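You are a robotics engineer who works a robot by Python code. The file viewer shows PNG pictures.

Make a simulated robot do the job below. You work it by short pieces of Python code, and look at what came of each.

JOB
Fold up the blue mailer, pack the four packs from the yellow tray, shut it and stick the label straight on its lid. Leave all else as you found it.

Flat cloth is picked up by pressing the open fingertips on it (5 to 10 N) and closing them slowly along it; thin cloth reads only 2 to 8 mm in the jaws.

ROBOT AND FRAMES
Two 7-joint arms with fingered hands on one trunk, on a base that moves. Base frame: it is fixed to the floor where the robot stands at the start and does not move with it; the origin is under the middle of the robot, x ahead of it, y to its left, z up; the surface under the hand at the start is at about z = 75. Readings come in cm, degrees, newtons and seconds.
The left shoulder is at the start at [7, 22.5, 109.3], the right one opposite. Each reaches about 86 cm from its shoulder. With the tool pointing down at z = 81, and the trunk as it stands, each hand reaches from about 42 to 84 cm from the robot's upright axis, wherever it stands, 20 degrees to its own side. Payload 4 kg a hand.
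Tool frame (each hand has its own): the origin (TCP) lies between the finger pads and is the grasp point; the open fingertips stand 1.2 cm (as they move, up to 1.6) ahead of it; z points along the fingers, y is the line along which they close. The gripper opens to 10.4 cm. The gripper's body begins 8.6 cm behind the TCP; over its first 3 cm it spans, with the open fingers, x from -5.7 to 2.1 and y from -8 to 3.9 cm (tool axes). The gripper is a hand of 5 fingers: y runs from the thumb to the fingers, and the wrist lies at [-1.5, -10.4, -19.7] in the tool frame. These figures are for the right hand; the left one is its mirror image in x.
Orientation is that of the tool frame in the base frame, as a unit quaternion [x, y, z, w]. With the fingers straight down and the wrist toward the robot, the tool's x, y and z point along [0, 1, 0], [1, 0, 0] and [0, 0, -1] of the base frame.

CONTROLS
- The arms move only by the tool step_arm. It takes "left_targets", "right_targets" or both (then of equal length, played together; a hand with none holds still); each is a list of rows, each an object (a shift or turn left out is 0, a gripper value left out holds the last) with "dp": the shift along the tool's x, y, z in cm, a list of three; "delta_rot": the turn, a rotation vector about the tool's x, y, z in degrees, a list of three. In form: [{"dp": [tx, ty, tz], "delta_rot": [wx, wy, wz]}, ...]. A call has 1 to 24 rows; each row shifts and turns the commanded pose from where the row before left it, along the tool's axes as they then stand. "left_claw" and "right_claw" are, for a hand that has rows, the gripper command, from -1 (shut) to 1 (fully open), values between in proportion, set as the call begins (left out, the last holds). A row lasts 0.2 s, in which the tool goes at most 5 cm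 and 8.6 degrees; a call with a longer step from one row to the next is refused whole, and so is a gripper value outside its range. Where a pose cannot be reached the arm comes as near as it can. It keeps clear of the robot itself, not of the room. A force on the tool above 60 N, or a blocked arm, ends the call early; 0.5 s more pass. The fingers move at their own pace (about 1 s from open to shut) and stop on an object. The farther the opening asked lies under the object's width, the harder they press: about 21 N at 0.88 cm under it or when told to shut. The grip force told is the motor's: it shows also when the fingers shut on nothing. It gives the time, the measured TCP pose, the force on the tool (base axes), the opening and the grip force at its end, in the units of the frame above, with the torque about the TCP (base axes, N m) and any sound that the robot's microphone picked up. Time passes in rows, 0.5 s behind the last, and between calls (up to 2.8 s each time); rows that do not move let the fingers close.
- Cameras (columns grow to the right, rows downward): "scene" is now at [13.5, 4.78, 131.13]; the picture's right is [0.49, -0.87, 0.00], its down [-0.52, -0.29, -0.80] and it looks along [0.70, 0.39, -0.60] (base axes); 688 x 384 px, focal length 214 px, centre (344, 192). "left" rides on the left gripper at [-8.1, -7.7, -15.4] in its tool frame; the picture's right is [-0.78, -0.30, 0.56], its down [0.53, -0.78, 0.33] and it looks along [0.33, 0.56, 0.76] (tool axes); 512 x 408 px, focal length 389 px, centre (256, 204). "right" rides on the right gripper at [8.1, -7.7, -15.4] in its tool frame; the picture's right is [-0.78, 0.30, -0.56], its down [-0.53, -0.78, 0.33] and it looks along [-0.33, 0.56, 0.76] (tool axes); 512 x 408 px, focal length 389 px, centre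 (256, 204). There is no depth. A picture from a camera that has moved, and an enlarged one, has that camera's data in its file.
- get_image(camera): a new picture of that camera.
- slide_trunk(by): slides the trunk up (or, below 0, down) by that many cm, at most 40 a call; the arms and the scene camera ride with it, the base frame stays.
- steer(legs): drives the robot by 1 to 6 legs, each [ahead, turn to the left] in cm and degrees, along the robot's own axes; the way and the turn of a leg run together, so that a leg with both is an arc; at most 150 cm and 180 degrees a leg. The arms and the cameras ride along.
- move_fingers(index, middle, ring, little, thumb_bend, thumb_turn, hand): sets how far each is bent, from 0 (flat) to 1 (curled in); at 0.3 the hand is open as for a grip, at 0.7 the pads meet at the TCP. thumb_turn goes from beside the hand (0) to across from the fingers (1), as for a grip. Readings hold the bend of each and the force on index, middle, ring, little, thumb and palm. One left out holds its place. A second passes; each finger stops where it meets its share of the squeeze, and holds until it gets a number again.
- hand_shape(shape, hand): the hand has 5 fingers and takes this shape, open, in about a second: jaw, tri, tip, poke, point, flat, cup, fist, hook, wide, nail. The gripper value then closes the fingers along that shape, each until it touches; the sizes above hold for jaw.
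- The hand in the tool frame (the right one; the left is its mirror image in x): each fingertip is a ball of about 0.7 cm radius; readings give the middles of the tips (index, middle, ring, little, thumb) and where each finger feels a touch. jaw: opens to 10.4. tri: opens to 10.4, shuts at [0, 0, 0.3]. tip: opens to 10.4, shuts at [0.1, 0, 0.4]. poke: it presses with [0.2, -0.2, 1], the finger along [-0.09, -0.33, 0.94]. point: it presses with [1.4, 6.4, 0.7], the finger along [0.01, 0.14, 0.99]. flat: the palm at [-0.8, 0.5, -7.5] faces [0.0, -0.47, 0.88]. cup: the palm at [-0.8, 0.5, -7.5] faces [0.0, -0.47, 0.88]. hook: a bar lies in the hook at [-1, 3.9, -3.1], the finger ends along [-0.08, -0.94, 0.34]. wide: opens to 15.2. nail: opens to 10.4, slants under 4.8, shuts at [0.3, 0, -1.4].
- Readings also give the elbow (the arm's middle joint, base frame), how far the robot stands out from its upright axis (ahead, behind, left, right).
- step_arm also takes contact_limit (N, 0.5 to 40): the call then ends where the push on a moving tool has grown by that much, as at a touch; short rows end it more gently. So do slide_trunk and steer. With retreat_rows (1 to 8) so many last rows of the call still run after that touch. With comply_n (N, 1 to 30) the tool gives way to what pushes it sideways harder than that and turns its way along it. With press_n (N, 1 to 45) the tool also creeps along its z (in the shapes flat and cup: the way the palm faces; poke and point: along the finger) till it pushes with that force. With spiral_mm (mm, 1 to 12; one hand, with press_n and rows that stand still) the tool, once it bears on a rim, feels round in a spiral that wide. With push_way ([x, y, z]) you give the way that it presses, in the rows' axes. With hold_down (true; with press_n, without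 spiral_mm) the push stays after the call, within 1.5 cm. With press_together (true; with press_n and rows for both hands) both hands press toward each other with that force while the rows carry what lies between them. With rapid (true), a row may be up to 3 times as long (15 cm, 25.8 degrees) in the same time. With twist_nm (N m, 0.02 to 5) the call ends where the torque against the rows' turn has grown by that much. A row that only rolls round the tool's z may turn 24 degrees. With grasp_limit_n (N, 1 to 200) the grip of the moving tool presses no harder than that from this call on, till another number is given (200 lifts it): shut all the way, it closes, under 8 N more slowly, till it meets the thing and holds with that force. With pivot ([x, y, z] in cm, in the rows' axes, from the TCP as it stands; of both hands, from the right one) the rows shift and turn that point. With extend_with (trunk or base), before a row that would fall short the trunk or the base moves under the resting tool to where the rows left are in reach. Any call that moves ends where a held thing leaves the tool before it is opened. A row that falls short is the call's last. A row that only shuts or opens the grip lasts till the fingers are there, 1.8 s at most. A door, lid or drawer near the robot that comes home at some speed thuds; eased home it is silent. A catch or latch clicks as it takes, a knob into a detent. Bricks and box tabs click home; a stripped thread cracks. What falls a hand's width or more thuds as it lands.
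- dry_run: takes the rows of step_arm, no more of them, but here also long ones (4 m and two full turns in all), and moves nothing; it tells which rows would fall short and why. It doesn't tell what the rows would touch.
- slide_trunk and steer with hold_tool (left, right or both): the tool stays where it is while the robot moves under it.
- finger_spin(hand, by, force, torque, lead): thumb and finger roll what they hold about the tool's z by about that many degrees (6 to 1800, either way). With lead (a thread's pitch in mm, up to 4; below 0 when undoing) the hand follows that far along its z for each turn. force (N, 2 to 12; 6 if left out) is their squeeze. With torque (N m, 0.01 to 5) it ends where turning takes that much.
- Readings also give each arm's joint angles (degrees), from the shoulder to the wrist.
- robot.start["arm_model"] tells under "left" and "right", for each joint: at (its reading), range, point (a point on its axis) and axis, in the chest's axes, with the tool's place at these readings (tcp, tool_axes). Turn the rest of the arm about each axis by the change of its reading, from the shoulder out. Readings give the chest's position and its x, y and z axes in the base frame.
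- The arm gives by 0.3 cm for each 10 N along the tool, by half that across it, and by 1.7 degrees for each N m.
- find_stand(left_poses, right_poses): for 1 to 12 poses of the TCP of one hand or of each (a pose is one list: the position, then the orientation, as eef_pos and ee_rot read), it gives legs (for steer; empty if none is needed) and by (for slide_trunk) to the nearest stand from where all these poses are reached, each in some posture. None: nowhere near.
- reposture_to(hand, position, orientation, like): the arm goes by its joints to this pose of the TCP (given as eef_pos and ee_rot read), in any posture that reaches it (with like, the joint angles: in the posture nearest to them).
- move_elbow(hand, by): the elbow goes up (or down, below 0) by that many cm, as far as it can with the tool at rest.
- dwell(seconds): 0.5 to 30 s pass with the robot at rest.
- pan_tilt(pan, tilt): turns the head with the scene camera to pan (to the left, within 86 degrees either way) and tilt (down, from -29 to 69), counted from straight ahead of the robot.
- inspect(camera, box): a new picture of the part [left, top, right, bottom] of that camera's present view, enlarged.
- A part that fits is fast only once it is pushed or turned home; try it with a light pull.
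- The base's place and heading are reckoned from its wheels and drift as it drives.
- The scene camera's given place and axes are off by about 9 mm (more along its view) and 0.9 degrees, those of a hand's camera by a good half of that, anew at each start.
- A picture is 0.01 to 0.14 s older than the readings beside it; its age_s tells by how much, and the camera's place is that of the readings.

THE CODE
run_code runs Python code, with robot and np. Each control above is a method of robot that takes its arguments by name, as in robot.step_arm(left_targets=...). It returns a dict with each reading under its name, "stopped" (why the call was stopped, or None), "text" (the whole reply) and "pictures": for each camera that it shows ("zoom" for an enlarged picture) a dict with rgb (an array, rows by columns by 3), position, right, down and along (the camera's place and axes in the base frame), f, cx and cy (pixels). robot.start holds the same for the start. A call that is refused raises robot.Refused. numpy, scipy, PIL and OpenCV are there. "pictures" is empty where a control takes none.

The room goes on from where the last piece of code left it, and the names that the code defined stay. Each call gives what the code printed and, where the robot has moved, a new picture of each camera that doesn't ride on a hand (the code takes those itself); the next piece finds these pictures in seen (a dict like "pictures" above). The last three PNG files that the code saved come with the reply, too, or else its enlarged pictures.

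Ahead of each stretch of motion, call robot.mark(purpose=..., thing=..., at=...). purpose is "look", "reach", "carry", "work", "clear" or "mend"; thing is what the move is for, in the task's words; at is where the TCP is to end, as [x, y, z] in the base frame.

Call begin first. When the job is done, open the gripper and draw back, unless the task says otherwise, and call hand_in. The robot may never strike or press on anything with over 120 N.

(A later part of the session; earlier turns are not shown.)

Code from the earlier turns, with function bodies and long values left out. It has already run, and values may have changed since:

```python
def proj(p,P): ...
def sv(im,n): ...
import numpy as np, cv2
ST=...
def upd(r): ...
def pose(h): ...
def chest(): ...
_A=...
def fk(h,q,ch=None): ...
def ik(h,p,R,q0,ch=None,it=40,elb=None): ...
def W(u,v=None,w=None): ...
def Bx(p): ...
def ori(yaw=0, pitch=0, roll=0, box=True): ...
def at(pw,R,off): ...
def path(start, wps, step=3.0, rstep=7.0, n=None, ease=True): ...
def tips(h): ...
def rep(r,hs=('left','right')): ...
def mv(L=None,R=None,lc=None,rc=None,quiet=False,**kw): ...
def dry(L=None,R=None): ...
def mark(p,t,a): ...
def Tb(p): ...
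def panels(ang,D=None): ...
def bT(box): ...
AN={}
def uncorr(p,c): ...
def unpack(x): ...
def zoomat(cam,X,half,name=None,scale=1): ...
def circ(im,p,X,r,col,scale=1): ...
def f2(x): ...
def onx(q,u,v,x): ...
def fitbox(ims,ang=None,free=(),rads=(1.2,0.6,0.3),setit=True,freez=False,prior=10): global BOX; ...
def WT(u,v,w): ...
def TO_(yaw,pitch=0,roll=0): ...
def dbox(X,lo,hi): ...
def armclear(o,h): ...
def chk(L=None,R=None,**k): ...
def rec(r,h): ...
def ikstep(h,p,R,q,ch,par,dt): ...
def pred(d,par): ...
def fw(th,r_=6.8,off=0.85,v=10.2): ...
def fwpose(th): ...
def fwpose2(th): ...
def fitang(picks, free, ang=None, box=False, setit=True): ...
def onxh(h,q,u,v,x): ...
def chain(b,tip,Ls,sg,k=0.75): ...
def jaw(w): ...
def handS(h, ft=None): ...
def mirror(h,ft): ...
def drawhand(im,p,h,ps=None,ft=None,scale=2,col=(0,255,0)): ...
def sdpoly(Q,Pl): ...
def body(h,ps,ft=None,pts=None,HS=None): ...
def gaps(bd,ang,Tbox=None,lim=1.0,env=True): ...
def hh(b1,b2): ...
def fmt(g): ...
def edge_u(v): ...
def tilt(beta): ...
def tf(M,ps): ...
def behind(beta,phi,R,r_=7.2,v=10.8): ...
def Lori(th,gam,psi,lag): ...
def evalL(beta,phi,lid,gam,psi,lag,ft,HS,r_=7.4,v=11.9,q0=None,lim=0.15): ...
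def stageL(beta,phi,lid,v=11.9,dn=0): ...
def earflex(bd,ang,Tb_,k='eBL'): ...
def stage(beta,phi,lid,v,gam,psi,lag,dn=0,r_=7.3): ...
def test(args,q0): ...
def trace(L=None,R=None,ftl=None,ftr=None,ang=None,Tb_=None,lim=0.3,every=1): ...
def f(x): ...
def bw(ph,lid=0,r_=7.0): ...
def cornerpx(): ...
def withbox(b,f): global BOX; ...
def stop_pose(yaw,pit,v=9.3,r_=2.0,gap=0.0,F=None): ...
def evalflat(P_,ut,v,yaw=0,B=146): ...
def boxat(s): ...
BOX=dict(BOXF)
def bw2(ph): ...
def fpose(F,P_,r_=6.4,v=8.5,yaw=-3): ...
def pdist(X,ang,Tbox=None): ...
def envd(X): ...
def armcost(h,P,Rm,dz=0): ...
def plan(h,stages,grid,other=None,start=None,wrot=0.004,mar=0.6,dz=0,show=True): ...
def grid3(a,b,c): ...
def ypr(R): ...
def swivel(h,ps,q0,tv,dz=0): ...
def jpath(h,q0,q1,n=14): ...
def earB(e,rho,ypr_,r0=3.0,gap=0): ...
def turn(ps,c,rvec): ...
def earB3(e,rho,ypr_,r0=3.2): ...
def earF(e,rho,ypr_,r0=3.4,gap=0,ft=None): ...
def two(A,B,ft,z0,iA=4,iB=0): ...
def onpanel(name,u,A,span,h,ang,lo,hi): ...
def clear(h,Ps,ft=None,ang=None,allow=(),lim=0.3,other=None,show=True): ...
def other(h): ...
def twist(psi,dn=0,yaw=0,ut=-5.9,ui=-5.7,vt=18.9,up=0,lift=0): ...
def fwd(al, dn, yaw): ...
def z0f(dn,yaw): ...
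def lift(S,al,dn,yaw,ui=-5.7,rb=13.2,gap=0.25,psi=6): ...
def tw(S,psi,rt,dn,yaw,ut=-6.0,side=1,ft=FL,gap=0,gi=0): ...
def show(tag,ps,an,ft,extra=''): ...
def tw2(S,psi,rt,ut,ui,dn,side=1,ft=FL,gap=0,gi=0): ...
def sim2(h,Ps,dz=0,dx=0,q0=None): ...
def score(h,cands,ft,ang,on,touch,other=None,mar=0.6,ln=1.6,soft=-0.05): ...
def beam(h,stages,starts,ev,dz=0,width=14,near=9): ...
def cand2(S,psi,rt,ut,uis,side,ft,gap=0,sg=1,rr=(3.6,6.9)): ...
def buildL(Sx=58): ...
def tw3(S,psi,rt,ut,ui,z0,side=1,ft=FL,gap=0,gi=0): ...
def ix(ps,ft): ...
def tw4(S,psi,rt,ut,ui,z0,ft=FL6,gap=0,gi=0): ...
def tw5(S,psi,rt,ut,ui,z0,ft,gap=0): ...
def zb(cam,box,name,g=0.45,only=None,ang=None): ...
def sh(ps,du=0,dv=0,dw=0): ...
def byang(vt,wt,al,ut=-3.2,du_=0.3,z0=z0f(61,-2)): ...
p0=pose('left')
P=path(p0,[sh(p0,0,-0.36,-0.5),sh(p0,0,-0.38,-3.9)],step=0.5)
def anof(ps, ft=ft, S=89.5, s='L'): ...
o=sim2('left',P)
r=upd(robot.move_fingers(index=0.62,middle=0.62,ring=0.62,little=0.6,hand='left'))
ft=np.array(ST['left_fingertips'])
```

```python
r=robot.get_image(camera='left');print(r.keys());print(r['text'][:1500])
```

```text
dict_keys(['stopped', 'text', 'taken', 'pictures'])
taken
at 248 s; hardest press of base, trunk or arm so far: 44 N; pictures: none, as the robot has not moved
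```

```python
ft=np.array(ST['left_fingertips']); p0=pose('left')
ft62=ft.copy(); ft62[:3,1]=[1.75,1.75,1.85]
def thp(X,y,p,r,ft=ft): return at(W(X),ori(y,p,r),ft[4])
for end in [(-86,10,8),(-88,5,4),(-85,14,10)]:
    wps=[thp([-3.5,13.45,2.9],-83.5,29,25),thp([-3.3,13.5,2.5],*end)]
    P=path(p0,wps,step=0.8,rstep=3)
    o=sim2('left',P)
    print(end,len(P))
    for i in list(range(0,len(P),3))+[len(P)-1]:
        an,th,r_=anof(P[i],ft62);show(str(i),P[i],an,ft62,'th %.0f r %.2f q %s elb %s'%(th,r_,o[i][0].round(0),Tb(o[i][3][3]).round(0)))
```

```text
(-86, 10, 8) 14
0 th [-3.6 13.4  3.4] ix [-3.3  8.8  5.8] [-83.  35.  30.] th 230 r 3.96 q [ 56.  50. -80. 120.  27. -12.  13.] elb [-45.  57.  17.] eFL/thumb:0.0 SL/thumb:-0.1 inL/index:0.0 inL/middle:-0.0 inL/ring:0.1 7.7
3 th [-3.5 13.5  2.9] ix [-3.3  8.7  4.8] [-83.  29.  25.] th 236 r 4.76 q [ 72.  49. -95. 118.  39. -12.  11.] elb [-42.  56.  22.] eFL/thumb:0.1 SL/thumb:0.0 inL/index:0.1 inL/middle:-0.1 inL/ring:0.0 7.1
6 th [-3.5 13.5  2.6] ix [-3.3  8.6  4. ] [-84.  23.  19.] th 240 r 5.47 q [  90.   43. -113.  115.   54.   -8.    8.] elb [-39.  54.  29.] eFL/thumb:0.2 SL/thumb:0.1 inL/index:-0.0 inL/middle:-0.1 inL/ring:0.0 6.2
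9 th [-3.4 13.5  2.4] ix [-3.3  8.5  3.3] [-85.  16.  14.] th 242 r 6.06 q [ 112.   29. -137.  110.   68.    5.   12.] elb [-36.  48.  39.] eFL/thumb:0.2 SL/thumb:0.1 inL/index:0.1 inL/middle:-0.0 inL/ring:0.1 5.3
12 th [-3.3 13.5  2.5] ix [-3.4  8.4  2.9] [-86.  11.   9.] th 244 r 6.44 q [ 120.   17. -147.  106.   52.   15.   40.] elb [-36.  42.  44.] eFL/thumb:0.2 SL/thenar:0.6 SL/thumb:0.1 spL/thenar:0.6 inL/index:0.1 inL/middle:-0.0 inL/ring:0.2 4.5
13 th [-3.3 13.5  2.5] ix [-3.4  8.4  2.9] [-86.  10.   8.] th 244 r 6.47 q [ 120.   17. -147.  105.   47.   15.   45.] elb [-36.  41.  44.] eFL/thumb:0.2 SL/thenar:0.5 SL/thumb:0.1 spL/thenar:0.5 inL/index:0.1 inL/middle:-0.0 inL/ring:0.2 4.5
(-88, 5, 4) 16
0 th [-3.6 13.4  3.4] ix [-3.3  8.8  5.8] [-83.  35.  30.] th 230 r 3.97 q [ 56.  50. -80. 120.  27. -12.  13.] elb [-45.  57.  17.] eFL/thumb:0.0 SL/thumb:-0.1 inL/index:0.0 inL/middle:-0.0 inL/ring:0.1 7.7
3 th [-3.5 13.5  2.9] ix [-3.3  8.7  4.8] [-83.  29.  25.] th 236 r 4.78 q [ 73.  49. -95. 118.  39. -12.  11.] elb [-42.  56.  22.] eFL/thumb:0.1 SL/thumb:0.0 inL/index:0.0 inL/middle:-0.1 inL/ring:0.0 7.1
6 th [-3.5 13.5  2.6] ix [-3.4  8.6  4. ] [-84.  22.  19.] th 240 r 5.50 q [  91.   43. -114.  114.   55.   -8.    8.] elb [-39.  54.  29.] eFL/thumb:0.2 SL/thumb:0.1 inL/index:0.1 inL/middle:-0.0 inL/ring:0.1 6.2
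9 th [-3.5 13.5  2.4] ix [-3.4  8.5  3.2] [-85.  16.  13.] th 242 r 6.15 q [ 113.   28. -139.  110.   69.    6.   13.] elb [-36.  47.  40.] eFL/thumb:0.2 SL/thumb:0.1 inL/index:0.0 inL/middle:-0.1 inL/ring:0.1 5.2
12 th [-3.4 13.5  2.4] ix [-3.6  8.4  2.7] [-87.   9.   8.] th 244 r 6.63 q [ 120.   16. -147.  105.   46.   15.   46.] elb [-36.  41.  44.] eFL/thenar:0.6 eFL/thumb:0.2 SL/thenar:0.4 SL/thumb:0.1 spL/thenar:0.4 inL/index:0.1 inL/middle:-0.0 inL/ring:0.2 4.4
15 th [-3.3 13.5  2.5] ix [-3.6  8.4  2.5] [-88.   5.   4.] th 244 r 6.83 q [ 120.   13. -147.  100.   23.   19.   72.] elb [-35.  39.  44.] eFL/thenar:0.3 eFL/thumb:0.2 SL/thenar:0.1 SL/thumb:0.1 spL/thenar:0.1 spL/thumb:0.5 inL/index:-0.0 inL/middle:-0.1 inL/ring:0.2 4.0
15 th [-3.3 13.5  2.5] ix [-3.6  8.4  2.5] [-88.   5.   4.] th 244 r 6.83 q [ 120.   13. -147.  100.   23.   19.   72.] elb [-35.  39.  44.] eFL/thenar:0.3 eFL/thumb:0.2 SL/thenar:0.1 SL/thumb:0.1 spL/thenar:0.1 spL/thumb:0.5 inL/index:-0.0 inL/middle:-0.1 inL/ring:0.2 4.0
(-85, 14, 10) 13
0 th [-3.6 13.4  3.4] ix [-3.3  8.8  5.8] [-83.  35.  30.] th 230 r 3.96 q [ 56.  50. -80. 120.  27. -12.  13.] elb [-45.  57.  17.] eFL/thumb:0.0 SL/thumb:-0.1 inL/index:0.0 inL/middle:-0.0 inL/ring:0.1 7.7
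3 th [-3.5 13.4  2.9] ix [-3.3  8.7  4.9] [-83.  29.  25.] th 236 r 4.72 q [ 71.  49. -94. 118.  38. -12.  11.] elb [-42.  57.  22.] eFL/thumb:0.1 SL/thumb:0.0 inL/index:0.1 inL/middle:-0.1 inL/ring:0.0 7.1
6 th [-3.4 13.5  2.6] ix [-3.3  8.6  4.1] [-84.  24.  19.] th 240 r 5.38 q [  89.   44. -111.  115.   53.   -8.    9.] elb [-39.  55.  28.] eFL/thumb:0.2 SL/thumb:0.1 inL/index:0.0 inL/middle:-0.1 inL/ring:0.0 6.4
9 th [-3.4 13.5  2.5] ix [-3.3  8.5  3.5] [-84.  18.  14.] th 242 r 5.92 q [ 109.   31. -135.  111.   66.    4.   12.] elb [-36.  49.  38.] eFL/thumb:0.2 SL/thumb:0.1 inL/index:0.0 inL/middle:-0.1 inL/ring:0.1 5.4
12 th [-3.3 13.5  2.5] ix [-3.3  8.4  3.3] [-85.  14.  10.] th 242 r 6.17 q [ 119.   20. -147.  107.   64.   14.   26.] elb [-36.  43.  43.] eFL/thumb:0.2 SL/thumb:0.1 inL/index:0.1 inL/middle:-0.0 inL/ring:0.1 4.9
12 th [-3.3 13.5  2.5] ix [-3.3  8.4  3.3] [-85.  14.  10.] th 242 r 6.17 q [ 119.   20. -147.  107.   64.   14.   26.] elb [-36.  43.  43.] eFL/thumb:0.2 SL/thumb:0.1 inL/index:0.1 inL/middle:-0.0 inL/ring:0.1 4.9
at 248 s; hardest press of base, trunk or arm so far: 44 N; pictures: none, as the robot has not moved
```

```python
print(_A['left']['rng'].tolist())
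def family(h,ps,q0,dz=0,n=40,st=0.05,every=4):
    c,Rc=chest();ch=(c+[0,0,dz],Rc);lo,hi=_A[h]['rng'].T;out=[]
    for sgn in(1,-1):
        q=ik(h,ps[0],ps[1],q0,ch,it=8)[0];prev=None;L=[]
        for k in range(n*3):
            t,Rt,pts,axs=fk(h,q,ch);J=np.vstack([np.cross(axs,t-pts).T,20*axs.T]);nv=np.linalg.svd(J)[2][-1]
            if prev is None: nv=nv*np.sign(nv[0])*sgn
            else: nv*=np.sign(nv@prev)
            prev=nv;q2=q+np.degrees(nv*st)
            if (q2<lo+1).any() or (q2>hi-1).any(): break
            q=ik(h,ps[0],ps[1],q2,ch,it=3)[0];L.append((q.copy(),Tb(fk(h,q,ch)[2][3])))
        out=(L[::-1] if sgn>0 else out+L)
    for q,e in out[::every]: print(q.round(0),e.round(0))
    return out
f=family('left',p0,ST['left_joint angles'],every=6)
```

```text
[[-66.0, 170.0], [-23.0, 147.0], [-147.0, 147.0], [2.0, 144.0], [-164.0, 164.0], [-115.0, 115.0], [-172.0, 172.0]]
[ 108.   33. -145.  120.  -63.  -39.  130.] [-37.  50.  36.]
[ 101.   40. -135.  120.  -61.  -31.  122.] [-38.  53.  33.]
[  94.   44. -126.  120.  -58.  -24.  114.] [-39.  55.  30.]
[  87.   47. -117.  120.  -52.  -19.  104.] [-40.  56.  27.]
[  80.   49. -109.  120.  -44.  -16.   94.] [-41.  57.  25.]
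[  75.   50. -103.  120.  -35.  -13.   82.] [-42.  57.  23.]
[ 71.  51. -98. 120. -25. -12.  70.] [-43.  57.  22.]
[ 67.  51. -93. 120. -14. -11.  58.] [-43.  57.  20.]
[ 63.  51. -89. 120.  -3. -11.  46.] [-44.  57.  19.]
[ 60.  51. -85. 120.   8. -11.  33.] [-44.  57.  18.]
[ 56.  51. -81. 120.  18. -11.  21.] [-45.  57.  17.]
[ 52.  50. -76. 120.  31. -13.   7.] [-46.  57.  16.]
[ 47.  49. -70. 120.  40. -15.  -5.] [-46.  57.  14.]
[ 41.  47. -63. 120.  49. -18. -16.] [-48.  56.  12.]
[ 35.  44. -55. 120.  56. -22. -26.] [-49.  55.  10.]
[ 28.  40. -45. 120.  60. -29. -35.] [-51.  53.   7.]
[ 21.  34. -36. 120.  62. -36. -43.] [-52.  50.   4.]
[ 15.  26. -27. 120.  63. -45. -50.] [-54.  47.   1.]
[ 11.  17. -19. 120.  61. -54. -57.] [-56.  42.  -2.]
[  8.   7. -12. 120.  59. -64. -63.] [-57.  37.  -3.]
[  7.  -4.  -5. 120.  56. -73. -69.] [-58.  31.  -3.]
[  6. -14.   1. 120.  52. -82. -76.] [-59.  25.  -2.]
at 248 s; hardest press of base, trunk or arm so far: 44 N; pictures: none, as the robot has not moved
```

```python
for q0 in ([28,40,-45,120,60,-29,-35],[21,34,-36,120,62,-36,-43],[15,26,-27,120,63,-45,-50],[11,17,-19,120,61,-54,-57]):
  for end in [(-86,12,8),(-84,18,12)]:
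    wps=[thp([-3.5,13.45,2.9],-83.5,29,25),thp([-3.3,13.5,2.5],*end)]
    P=path(p0,wps,step=0.8,rstep=3)
    o=sim2('left',P,q0=q0)
    print(q0,end,o[-1][0].round(0),Tb(o[-1][3][3]).round(0),max(x[1] for x in o).round(2)); armclear(o,'left')
```

```text
[28, 40, -45, 120, 60, -29, -35] (-86, 12, 8) [ 50.  32. -55. 105.  79. -62. -34.] [-41.  49.  12.] 0.04
    left clear {'wall': 54.4, 'table': 11.5, 'stand': 8.0, 'card': 23.0}
[28, 40, -45, 120, 60, -29, -35] (-84, 18, 12) [ 46.  35. -52. 109.  76. -54. -34.] [-43.  51.  11.] 0.04
    left clear {'wall': 56.0, 'table': 11.5, 'stand': 8.4, 'card': 23.2}
[21, 34, -36, 120, 62, -36, -43] (-86, 12, 8) [ 44.  27. -46. 105.  74. -69. -36.] [-42.  47.   9.] 0.04
    left clear {'wall': 54.4, 'table': 11.5, 'stand': 8.2, 'card': 22.9}
[21, 34, -36, 120, 62, -36, -43] (-84, 18, 12) [ 39.  30. -43. 109.  72. -62. -37.] [-44.  48.   8.] 0.04
    left clear {'wall': 56.0, 'table': 11.5, 'stand': 8.8, 'card': 23.2}
[15, 26, -27, 120, 63, -45, -50] (-86, 12, 8) [ 39.  22. -37. 105.  69. -76. -38.] [-43.  44.   6.] 0.05
    left clear {'wall': 54.4, 'table': 10.7, 'stand': 9.3, 'card': 22.9}
[15, 26, -27, 120, 63, -45, -50] (-84, 18, 12) [ 34.  24. -35. 109.  68. -70. -40.] [-46.  45.   5.] 0.05
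    left clear {'wall': 56.0, 'table': 10.9, 'stand': 9.9, 'card': 23.2}
[11, 17, -19, 120, 61, -54, -57] (-86, 12, 8) [ 34.  15. -30. 105.  64. -84. -42.] [-44.  41.   4.] 0.05
    left clear {'wall': 54.4, 'table': 10.2, 'stand': 10.9, 'card': 23.0}
[11, 17, -19, 120, 61, -54, -57] (-84, 18, 12) [ 29.  17. -27. 109.  63. -78. -44.] [-47.  42.   2.] 0.05
    left clear {'wall': 56.0, 'table': 10.5, 'stand': 11.5, 'card': 23.2}
at 248 s; hardest press of base, trunk or arm so far: 44 N; pictures: none, as the robot has not moved
```

```python
endp=thp([-3.2,13.5,2.7],-85,16,10)
mark('work','left inner wall of the mailer',endp[0])
r=upd(robot.move_elbow(hand='left',by=-10));rep(r,['left'])
print(ST['left_bend'],ST['left_fingertips']);print(Bx(tips('left')).round(2))
ft=np.array(ST['left_fingertips']); p0=pose('left')
wps=[thp([-3.5,13.45,2.95],-83.5,29,25,ft),thp([-3.2,13.5,2.7],-85,16,10,ft)]
P=path(p0,wps,step=0.8,rstep=3)
o=sim2('left',P);print(o[-1][0].round(0),Tb(o[-1][3][3]).round(0))
for i in list(range(0,len(P),3))+[len(P)-1]:
    an,th,r_=anof(P[i],ft);show(str(i),P[i],an,ft,'th %.0f r %.2f'%(th,r_))
if not r['stopped'] and o[-1][0][0]<70 and dry(L=P):
    r=mv(L=P,contact_limit=12)
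print(ST['left_bend'],ST['left_fingertips']);print(Bx(tips('left')).round(2))
zb('scene',[260,110,420,230],'a.png')
zb('right',[40,0,400,150],'b.png')
zb('left',[200,150,512,408],'c.png')
```

```text
clock: 249.3 | left_touch: [-, [1.11, 1.86, 0.69], [2.67, 1.59, 0.17], -, [-0.47, -2.88, 0.29]] | right_still pressing with: 22 | right_touch: [[1.01, 3.06, 1.16], -, -, -, [0.18, -3.32, 1.17]] | hardest press of base, trunk or arm so far: 44 N | stops so far: 1  
  left box [-3.14 10.76  5.6 ] F [0.5 3.2 2.8] M [0.2, -0.02, -0.09] w 4.72 ff [0.1, 2.7, 2.7, 0.1, 6.8, 0.0] elb [5.9, 55.45, 81.83] q [27.9, 40.3, -45.7, 120.1, 60.5, -28.3, -35.2]
[0.53, 0.56, 0.59, 0.49, 0.5, 0.99] [[-0.72, 2.72, 0.52], [1.22, 2.44, 0.59], [2.8, 2.08, 0.08], [4.65, 3.41, -1.02], [-0.25, -3.27, 0.08]]
[[-3.17  8.06  6.53]
 [-1.56  9.02  7.1 ]
 [-0.57 10.16  7.89]
 [ 0.47 10.3  10.19]
 [-3.63 13.27  3.54]]
[ 48.  34. -53. 107.  79. -57. -35.] [-42.  50.  11.]
0 th [-3.6 13.3  3.5] ix [-3.2  8.   6.4] [-83.  35.  29.] th 218 r 4.39 eFL/thumb:-0.0 SL/thumb:-0.1 inL/index:0.0 inL/middle:-0.1 inL/ring:-0.1 7.1
3 th [-3.5 13.5  2.9] ix [-3.1  7.9  5.3] [-83.  29.  25.] th 226 r 5.04 eFL/thumb:0.1 SL/thumb:0.0 inL/index:0.0 inL/middle:-0.2 inL/ring:-0.3 6.7
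6 th [-3.4 13.5  2.7] ix [-3.1  7.8  4.5] [-84.  23.  18.] th 230 r 5.62 eFL/thumb:0.2 SL/thumb:0.1 inL/index:0.1 inL/middle:-0.2 inL/ring:-0.4 6.1
9 th [-3.3 13.5  2.6] ix [-3.1  7.6  4. ] [-85.  18.  12.] th 232 r 6.13 eFL/thumb:0.2 SL/thumb:0.1 inL/index:0.0 inL/middle:-0.3 inL/ring:-0.4 5.5
11 th [-3.2 13.5  2.7] ix [-3.1  7.6  3.9] [-85.  16.  10.] th 232 r 6.25 eFL/thumb:0.2 SL/thumb:0.1 inL/index:0.0 inL/middle:-0.3 inL/ring:-0.4 5.3
dry: every row is in reach
clock: 252.2 | left_touch: [-, [1.11, 1.21, 0.55], [2.7, 1.26, 0.08], -, [-0.6, -2.3, 0.09]] | right_still pressing with: 22 | right_touch: [[1.0, 2.99, 1.27], -, -, -, [0.19, -3.3, 1.13]] | left joints allow a turn about the tool's z of: [170.0, -120.0] | hardest press of base, trunk or arm so far: 44 N | stops so far: 1  
  left box [-2.56 10.74  3.98] F [0.2 3.1 5.7] M [0.05, -0.02, -0.06] w 4.21 ff [0.1, 2.1, 0.8, 0.0, 5.6, 0.1] elb [14.28, 53.46, 86.02] q [47.8, 34.5, -52.7, 107.6, 78.8, -56.9, -34.9]
[0.53, 0.62, 0.62, 0.54, 0.5, 0.98] [[-0.65, 2.88, 0.53], [1.12, 1.85, 0.52], [2.79, 1.79, -0.05], [4.38, 2.76, -0.98], [-0.44, -2.84, -0.09]]
[[-2.84  7.76  4.18]
 [-1.2   8.99  4.2 ]
 [ 0.31  9.42  5.01]
 [ 1.76  8.96  6.43]
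 [-3.25 13.41  3.2 ]]
at 252 s; hardest press of base, trunk or arm so far: 44 N; pictures: scene, a.png, b.png, c.png
```

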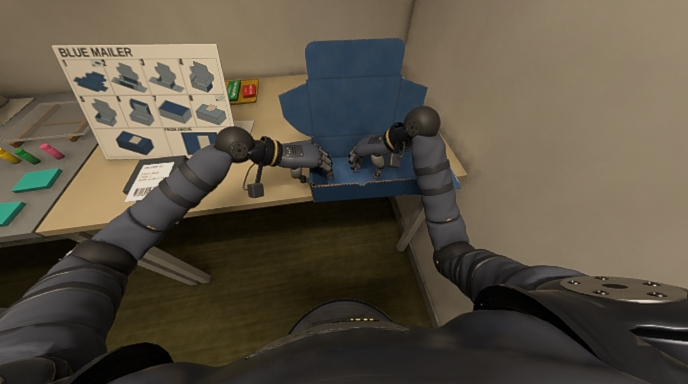

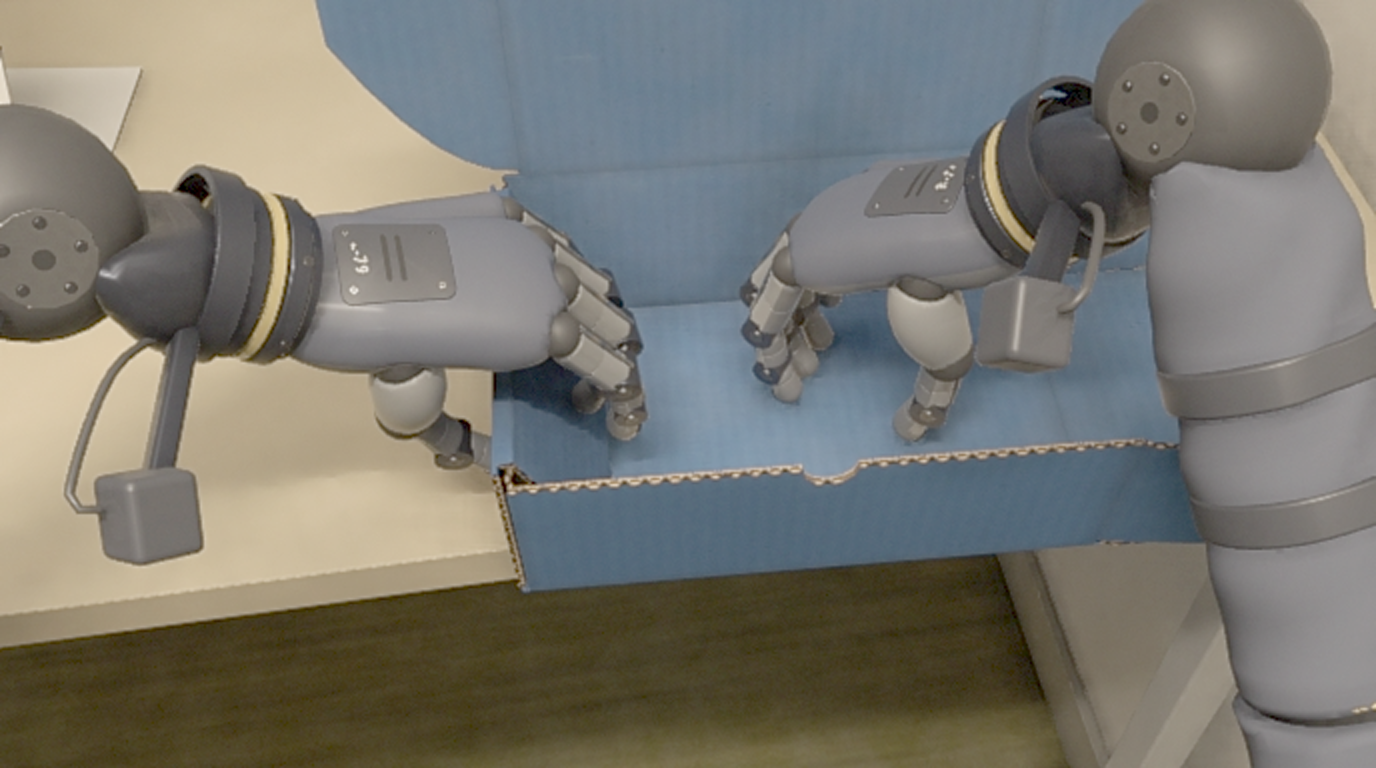

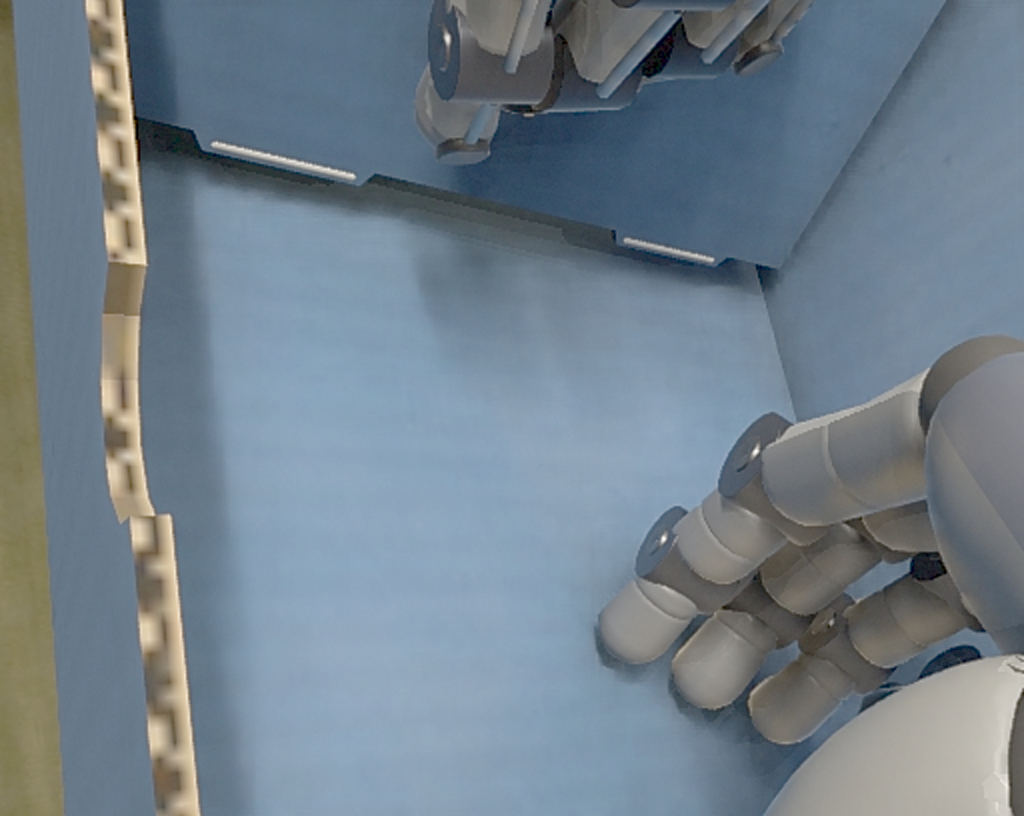

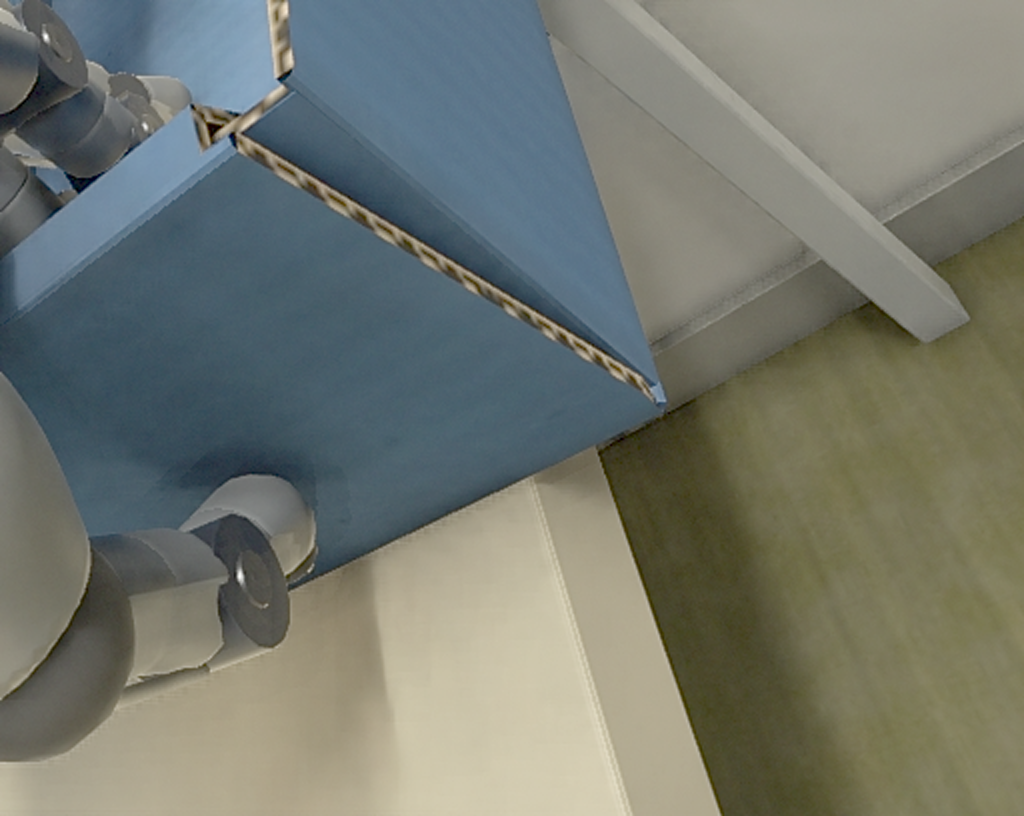

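```python
r=upd(robot.move_fingers(index=0.9,middle=0.9,ring=0.9,hand='left'));rep(r,['left'])
print(ST['left_bend'],ST['left_fingertips']);print(Bx(tips('left')).round(2))
zb('scene',[260,110,420,230],'a.png')
zb('right',[40,0,400,150],'b.png')
zb('left',[200,100,512,408],'c.png')
```

```text
clock: 253.8 | left_mean force: [0.3, 2.27, 3.3] | left_touch: [[-0.31, -0.5, -0.42], [1.08, -0.31, -0.23], [2.9, -0.09, -0.56], -, [-0.45, -2.35, 0.11]] | right_mean force: [-0.32, -1.13, 22.71] | right_still pressing with: 22 | right_touch: [[0.91, 2.96, 1.23], -, -, -, [0.19, -3.32, 1.22]] | hardest press of base, trunk or arm so far: 44 N | stops so far: 1  
  left box [-2.84 10.63  3.89] F [0.1 1.1 3.4] M [0.33, 0.09, -0.15] w 1.33 ff [6.7, 1.9, 2.8, 0.1, 13.5, 0.1] elb [14.37, 52.91, 86.31] q [48.0, 34.2, -53.0, 107.3, 78.9, -57.3, -34.9]
[0.74, 0.73, 0.72, 0.6, 0.5, 0.98] [[-0.23, -0.04, -0.45], [1.07, 0.18, -0.25], [2.81, 0.42, -0.49], [4.2, 2.3, -1.23], [-0.52, -2.84, -0.07]]
[[-3.16 10.75  4.27]
 [-1.83 10.67  4.36]
 [-0.16 10.74  4.94]
 [ 1.22  9.32  6.39]
 [-3.61 13.3   3.09]]
at 254 s; hardest press of base, trunk or arm so far: 44 N; pictures: scene, a.png, b.png, c.png
```

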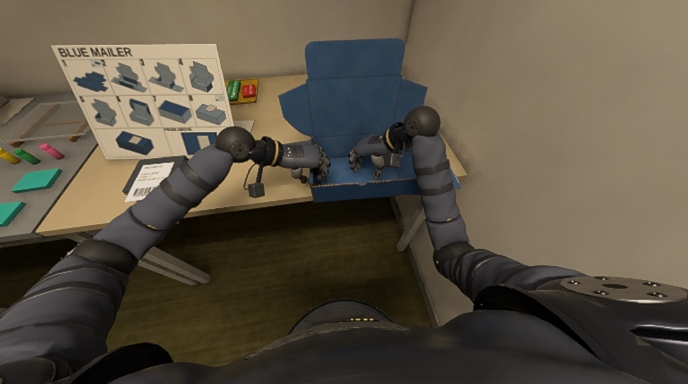

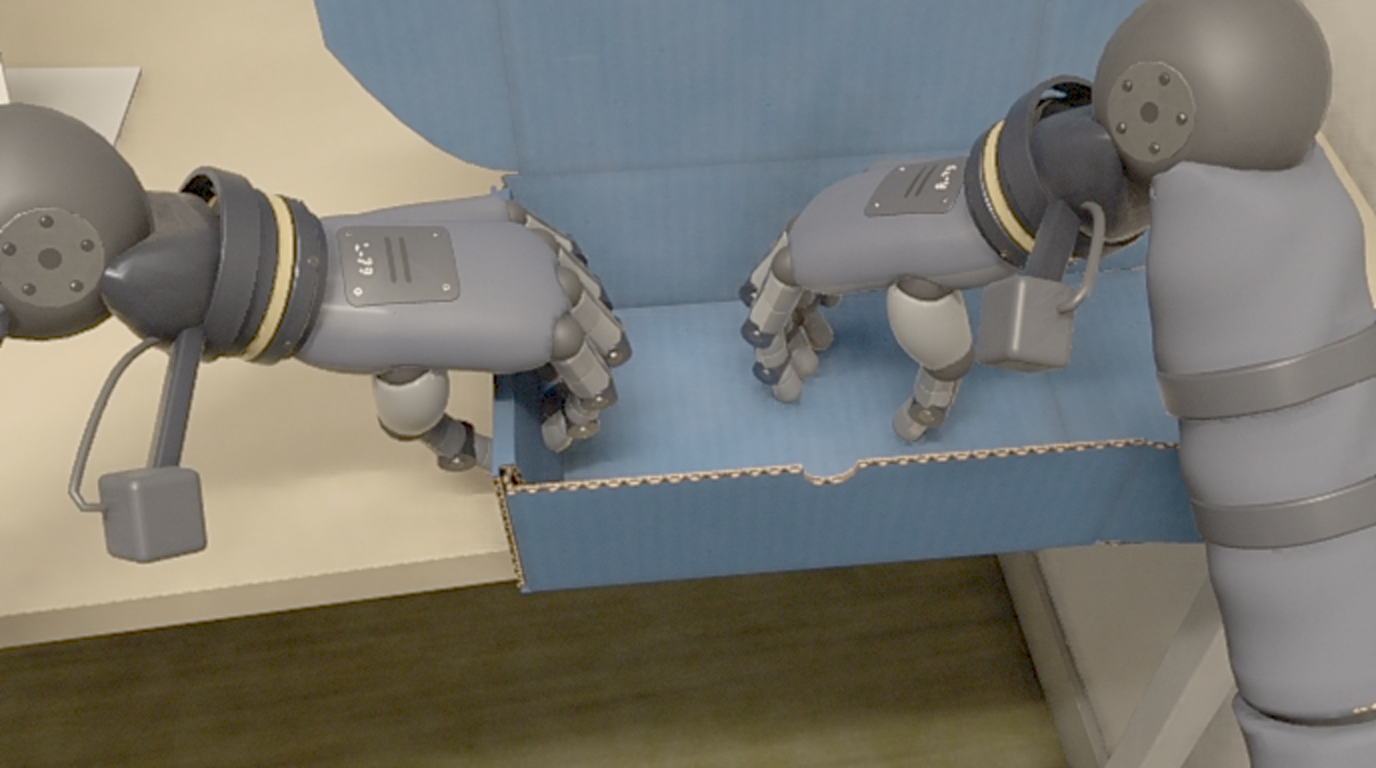

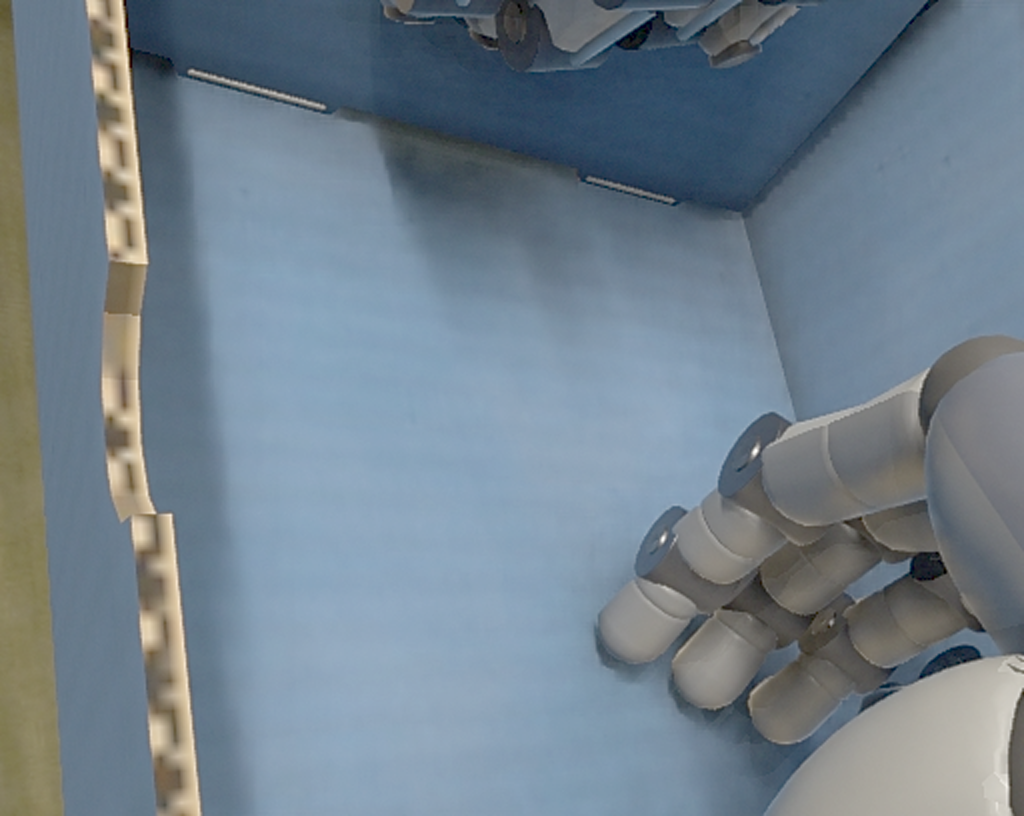

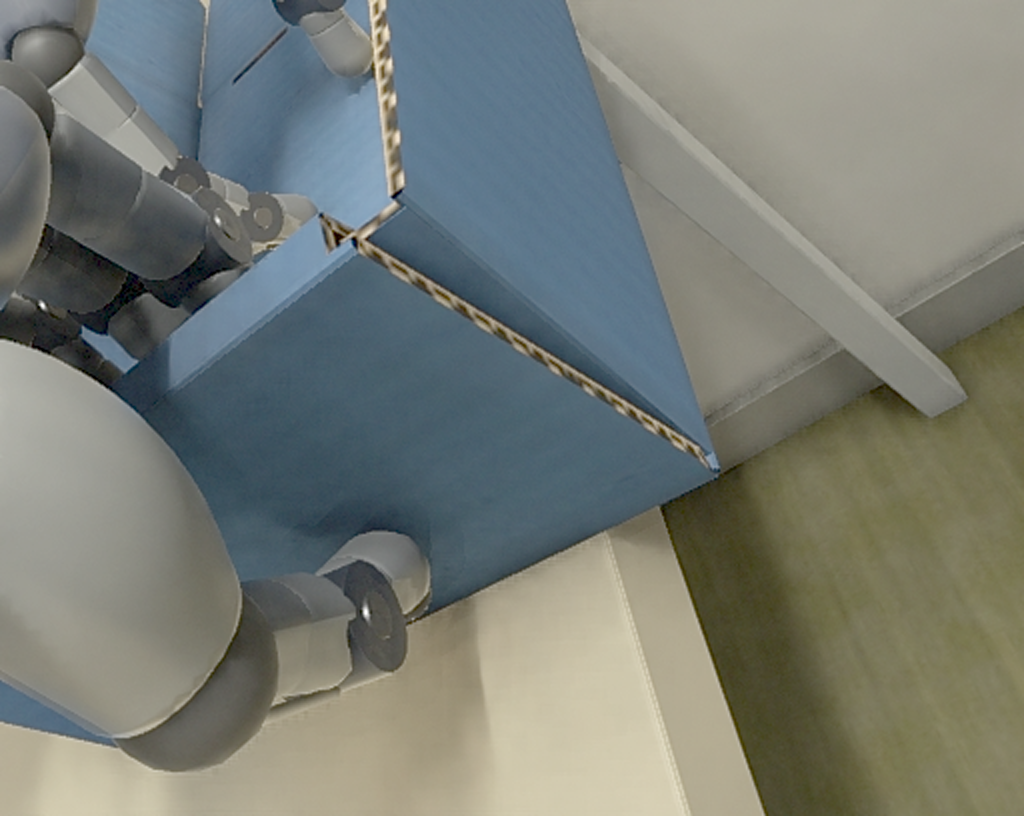

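```python
z=zb('right',[70,0,340,110],'b.png')
print(z['rgb'].shape)
def grid(z,name,lines,sc=2):
    im=cv2.resize(z['rgb'],None,fx=sc,fy=sc,interpolation=cv2.INTER_CUBIC)
    for a,b,c in lines: cv2.line(im,tuple((proj(z,W(a))*sc).astype(int).tolist()),tuple((proj(z,W(b))*sc).astype(int).tolist()),c,1,cv2.LINE_AA)
    sv(im,name)
grid(z,'a.png',[([-8,v,.16],[8,v,.16],(255,255,0) if v!=11.73 else (255,0,0)) for v in(9,10,11,11.73)]+[([u,9,.16],[u,12,.16],(0,255,0)) for u in(-6,-2.62,2.62,6,8.2)])
z2=zb('left',[260,140,380,236],'c.png')
```

```text
(408, 512, 3)
at 254 s; hardest press of base, trunk or arm so far: 44 N; pictures: b.png, a.png, c.png
```

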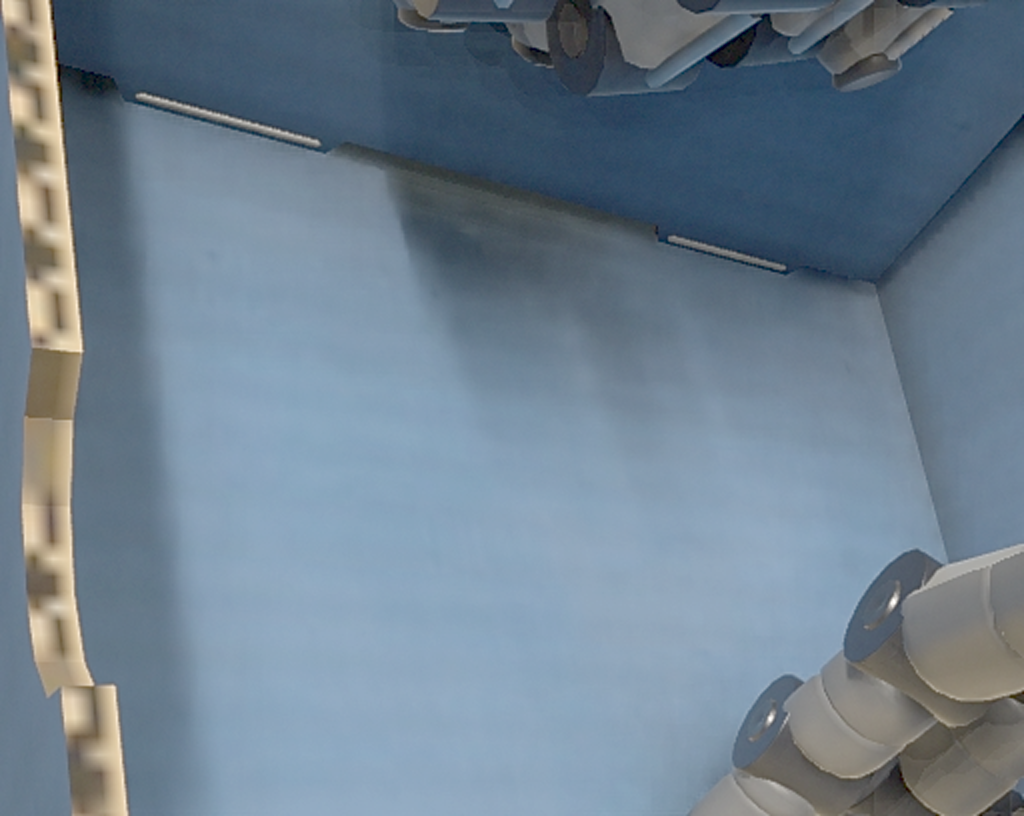

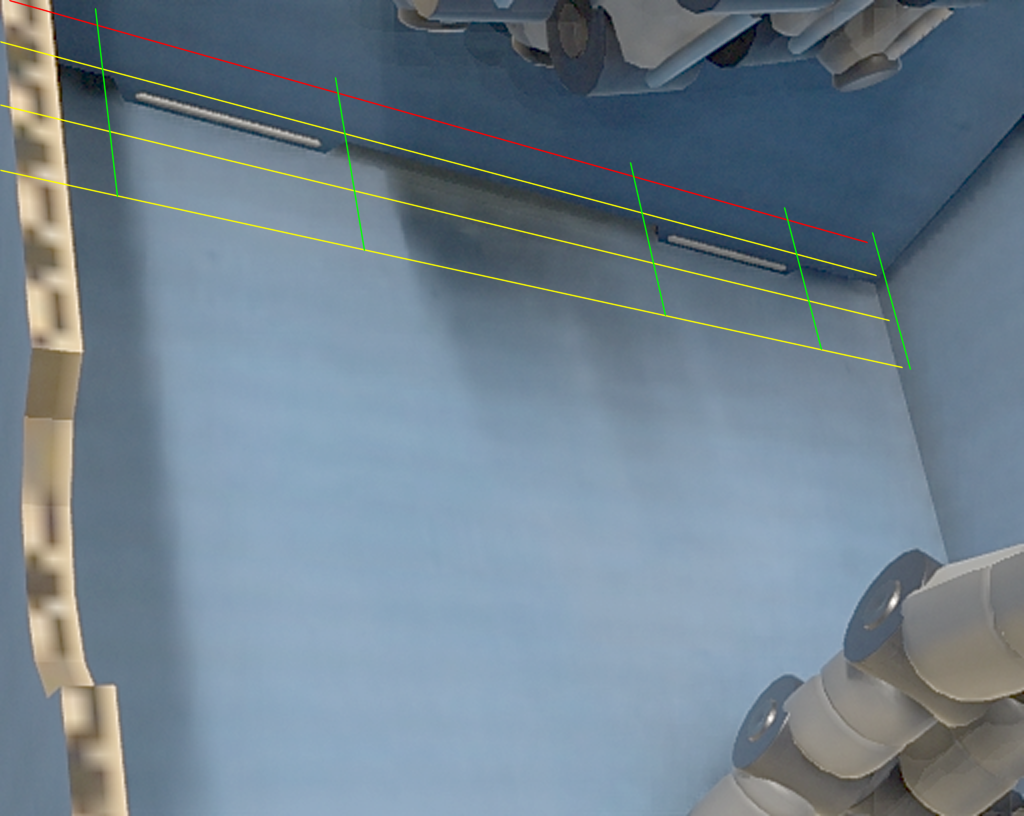

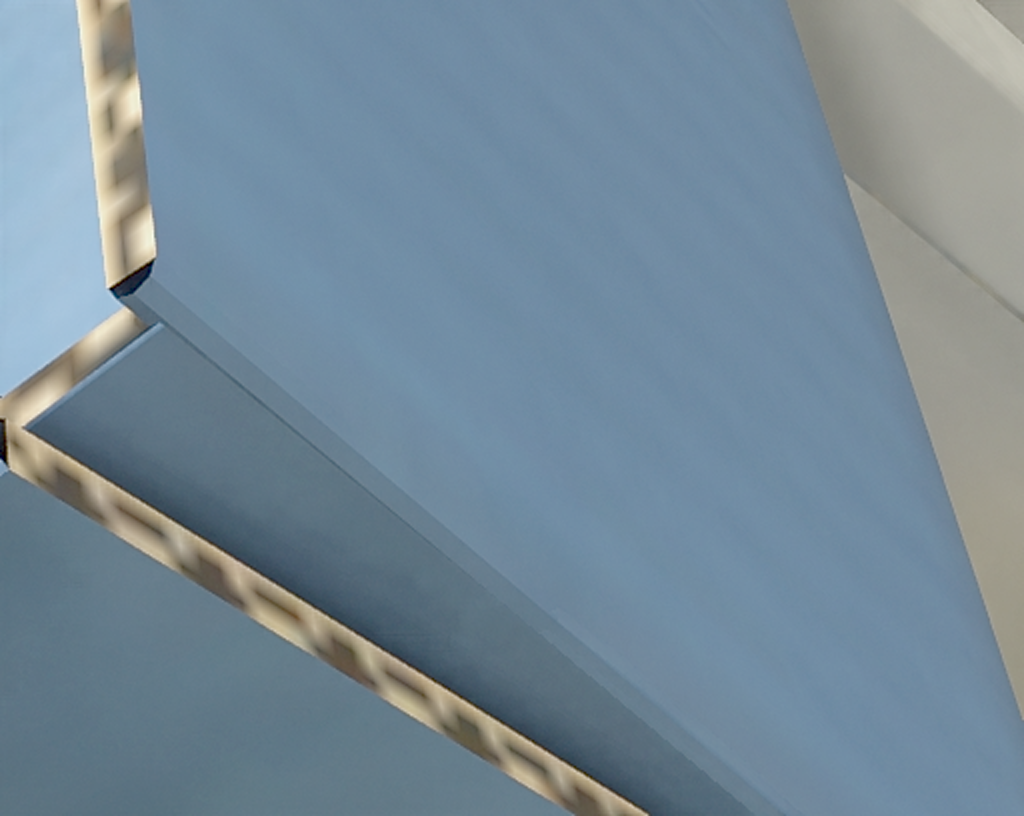

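```python
r=upd(robot.move_fingers(index=1.0,middle=1.0,ring=1.0,hand='left'));rep(r,['left'])
print(ST['left_bend'],ST['left_fingertips']);print(Bx(tips('left')).round(2))
def slotpic(cam='right',box=[70,0,340,110],sg=1,name='a.png'):
    z=zb(cam,box,name)
    grid(z,name,[([-8,sg*v,.16],[-6.3,sg*v,.16],(255,255,0) if v<11.5 else (255,0,0)) for v in(10,11,11.73,12.18)]+[([-2,sg*v,.16],[2,sg*v,.16],(255,255,0) if v<11.5 else (255,0,0)) for v in(10,11,11.73,12.18)])
    return z
z=slotpic()
zb('left',[200,100,512,408],'c.png')
```

```text
clock: 254.8 | left_mean force: [1.48, 0.4, 2.77] | left_touch: [[-0.36, -1.01, -0.62], [1.18, -0.82, -0.71], [2.88, -0.48, -0.74], -, [-0.52, -2.26, 0.09]] | right_mean force: [0.07, -0.89, 22.74] | right_still pressing with: 22 | right_touch: [[1.02, 3.03, 1.26], -, -, -, [0.21, -3.29, 1.2]] | hardest press of base, trunk or arm so far: 44 N | stops so far: 1  
  left box [-2.78 10.68  3.78] F [1.8 2.7 1.2] M [0.25, 0.09, -0.23] w 0.87 ff [4.2, 2.7, 3.8, 0.0, 13.0, 0.0] elb [14.51, 52.61, 86.22] q [48.3, 34.1, -53.2, 107.2, 78.5, -57.7, -34.5]
[0.76, 0.75, 0.74, 0.6, 0.55, 0.98] [[-0.54, -0.53, -0.62], [0.96, -0.18, -0.57], [2.74, -0.02, -0.61], [4.2, 2.3, -1.23], [-0.52, -2.68, -0.04]]
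[[-3.48 11.26  4.14]
 [-1.97 11.12  4.44]
 [-0.22 11.22  4.81]
 [ 1.28  9.34  6.26]
 [-3.53 13.19  3.02]]
at 255 s; hardest press of base, trunk or arm so far: 44 N; pictures: scene, a.png, c.png
```

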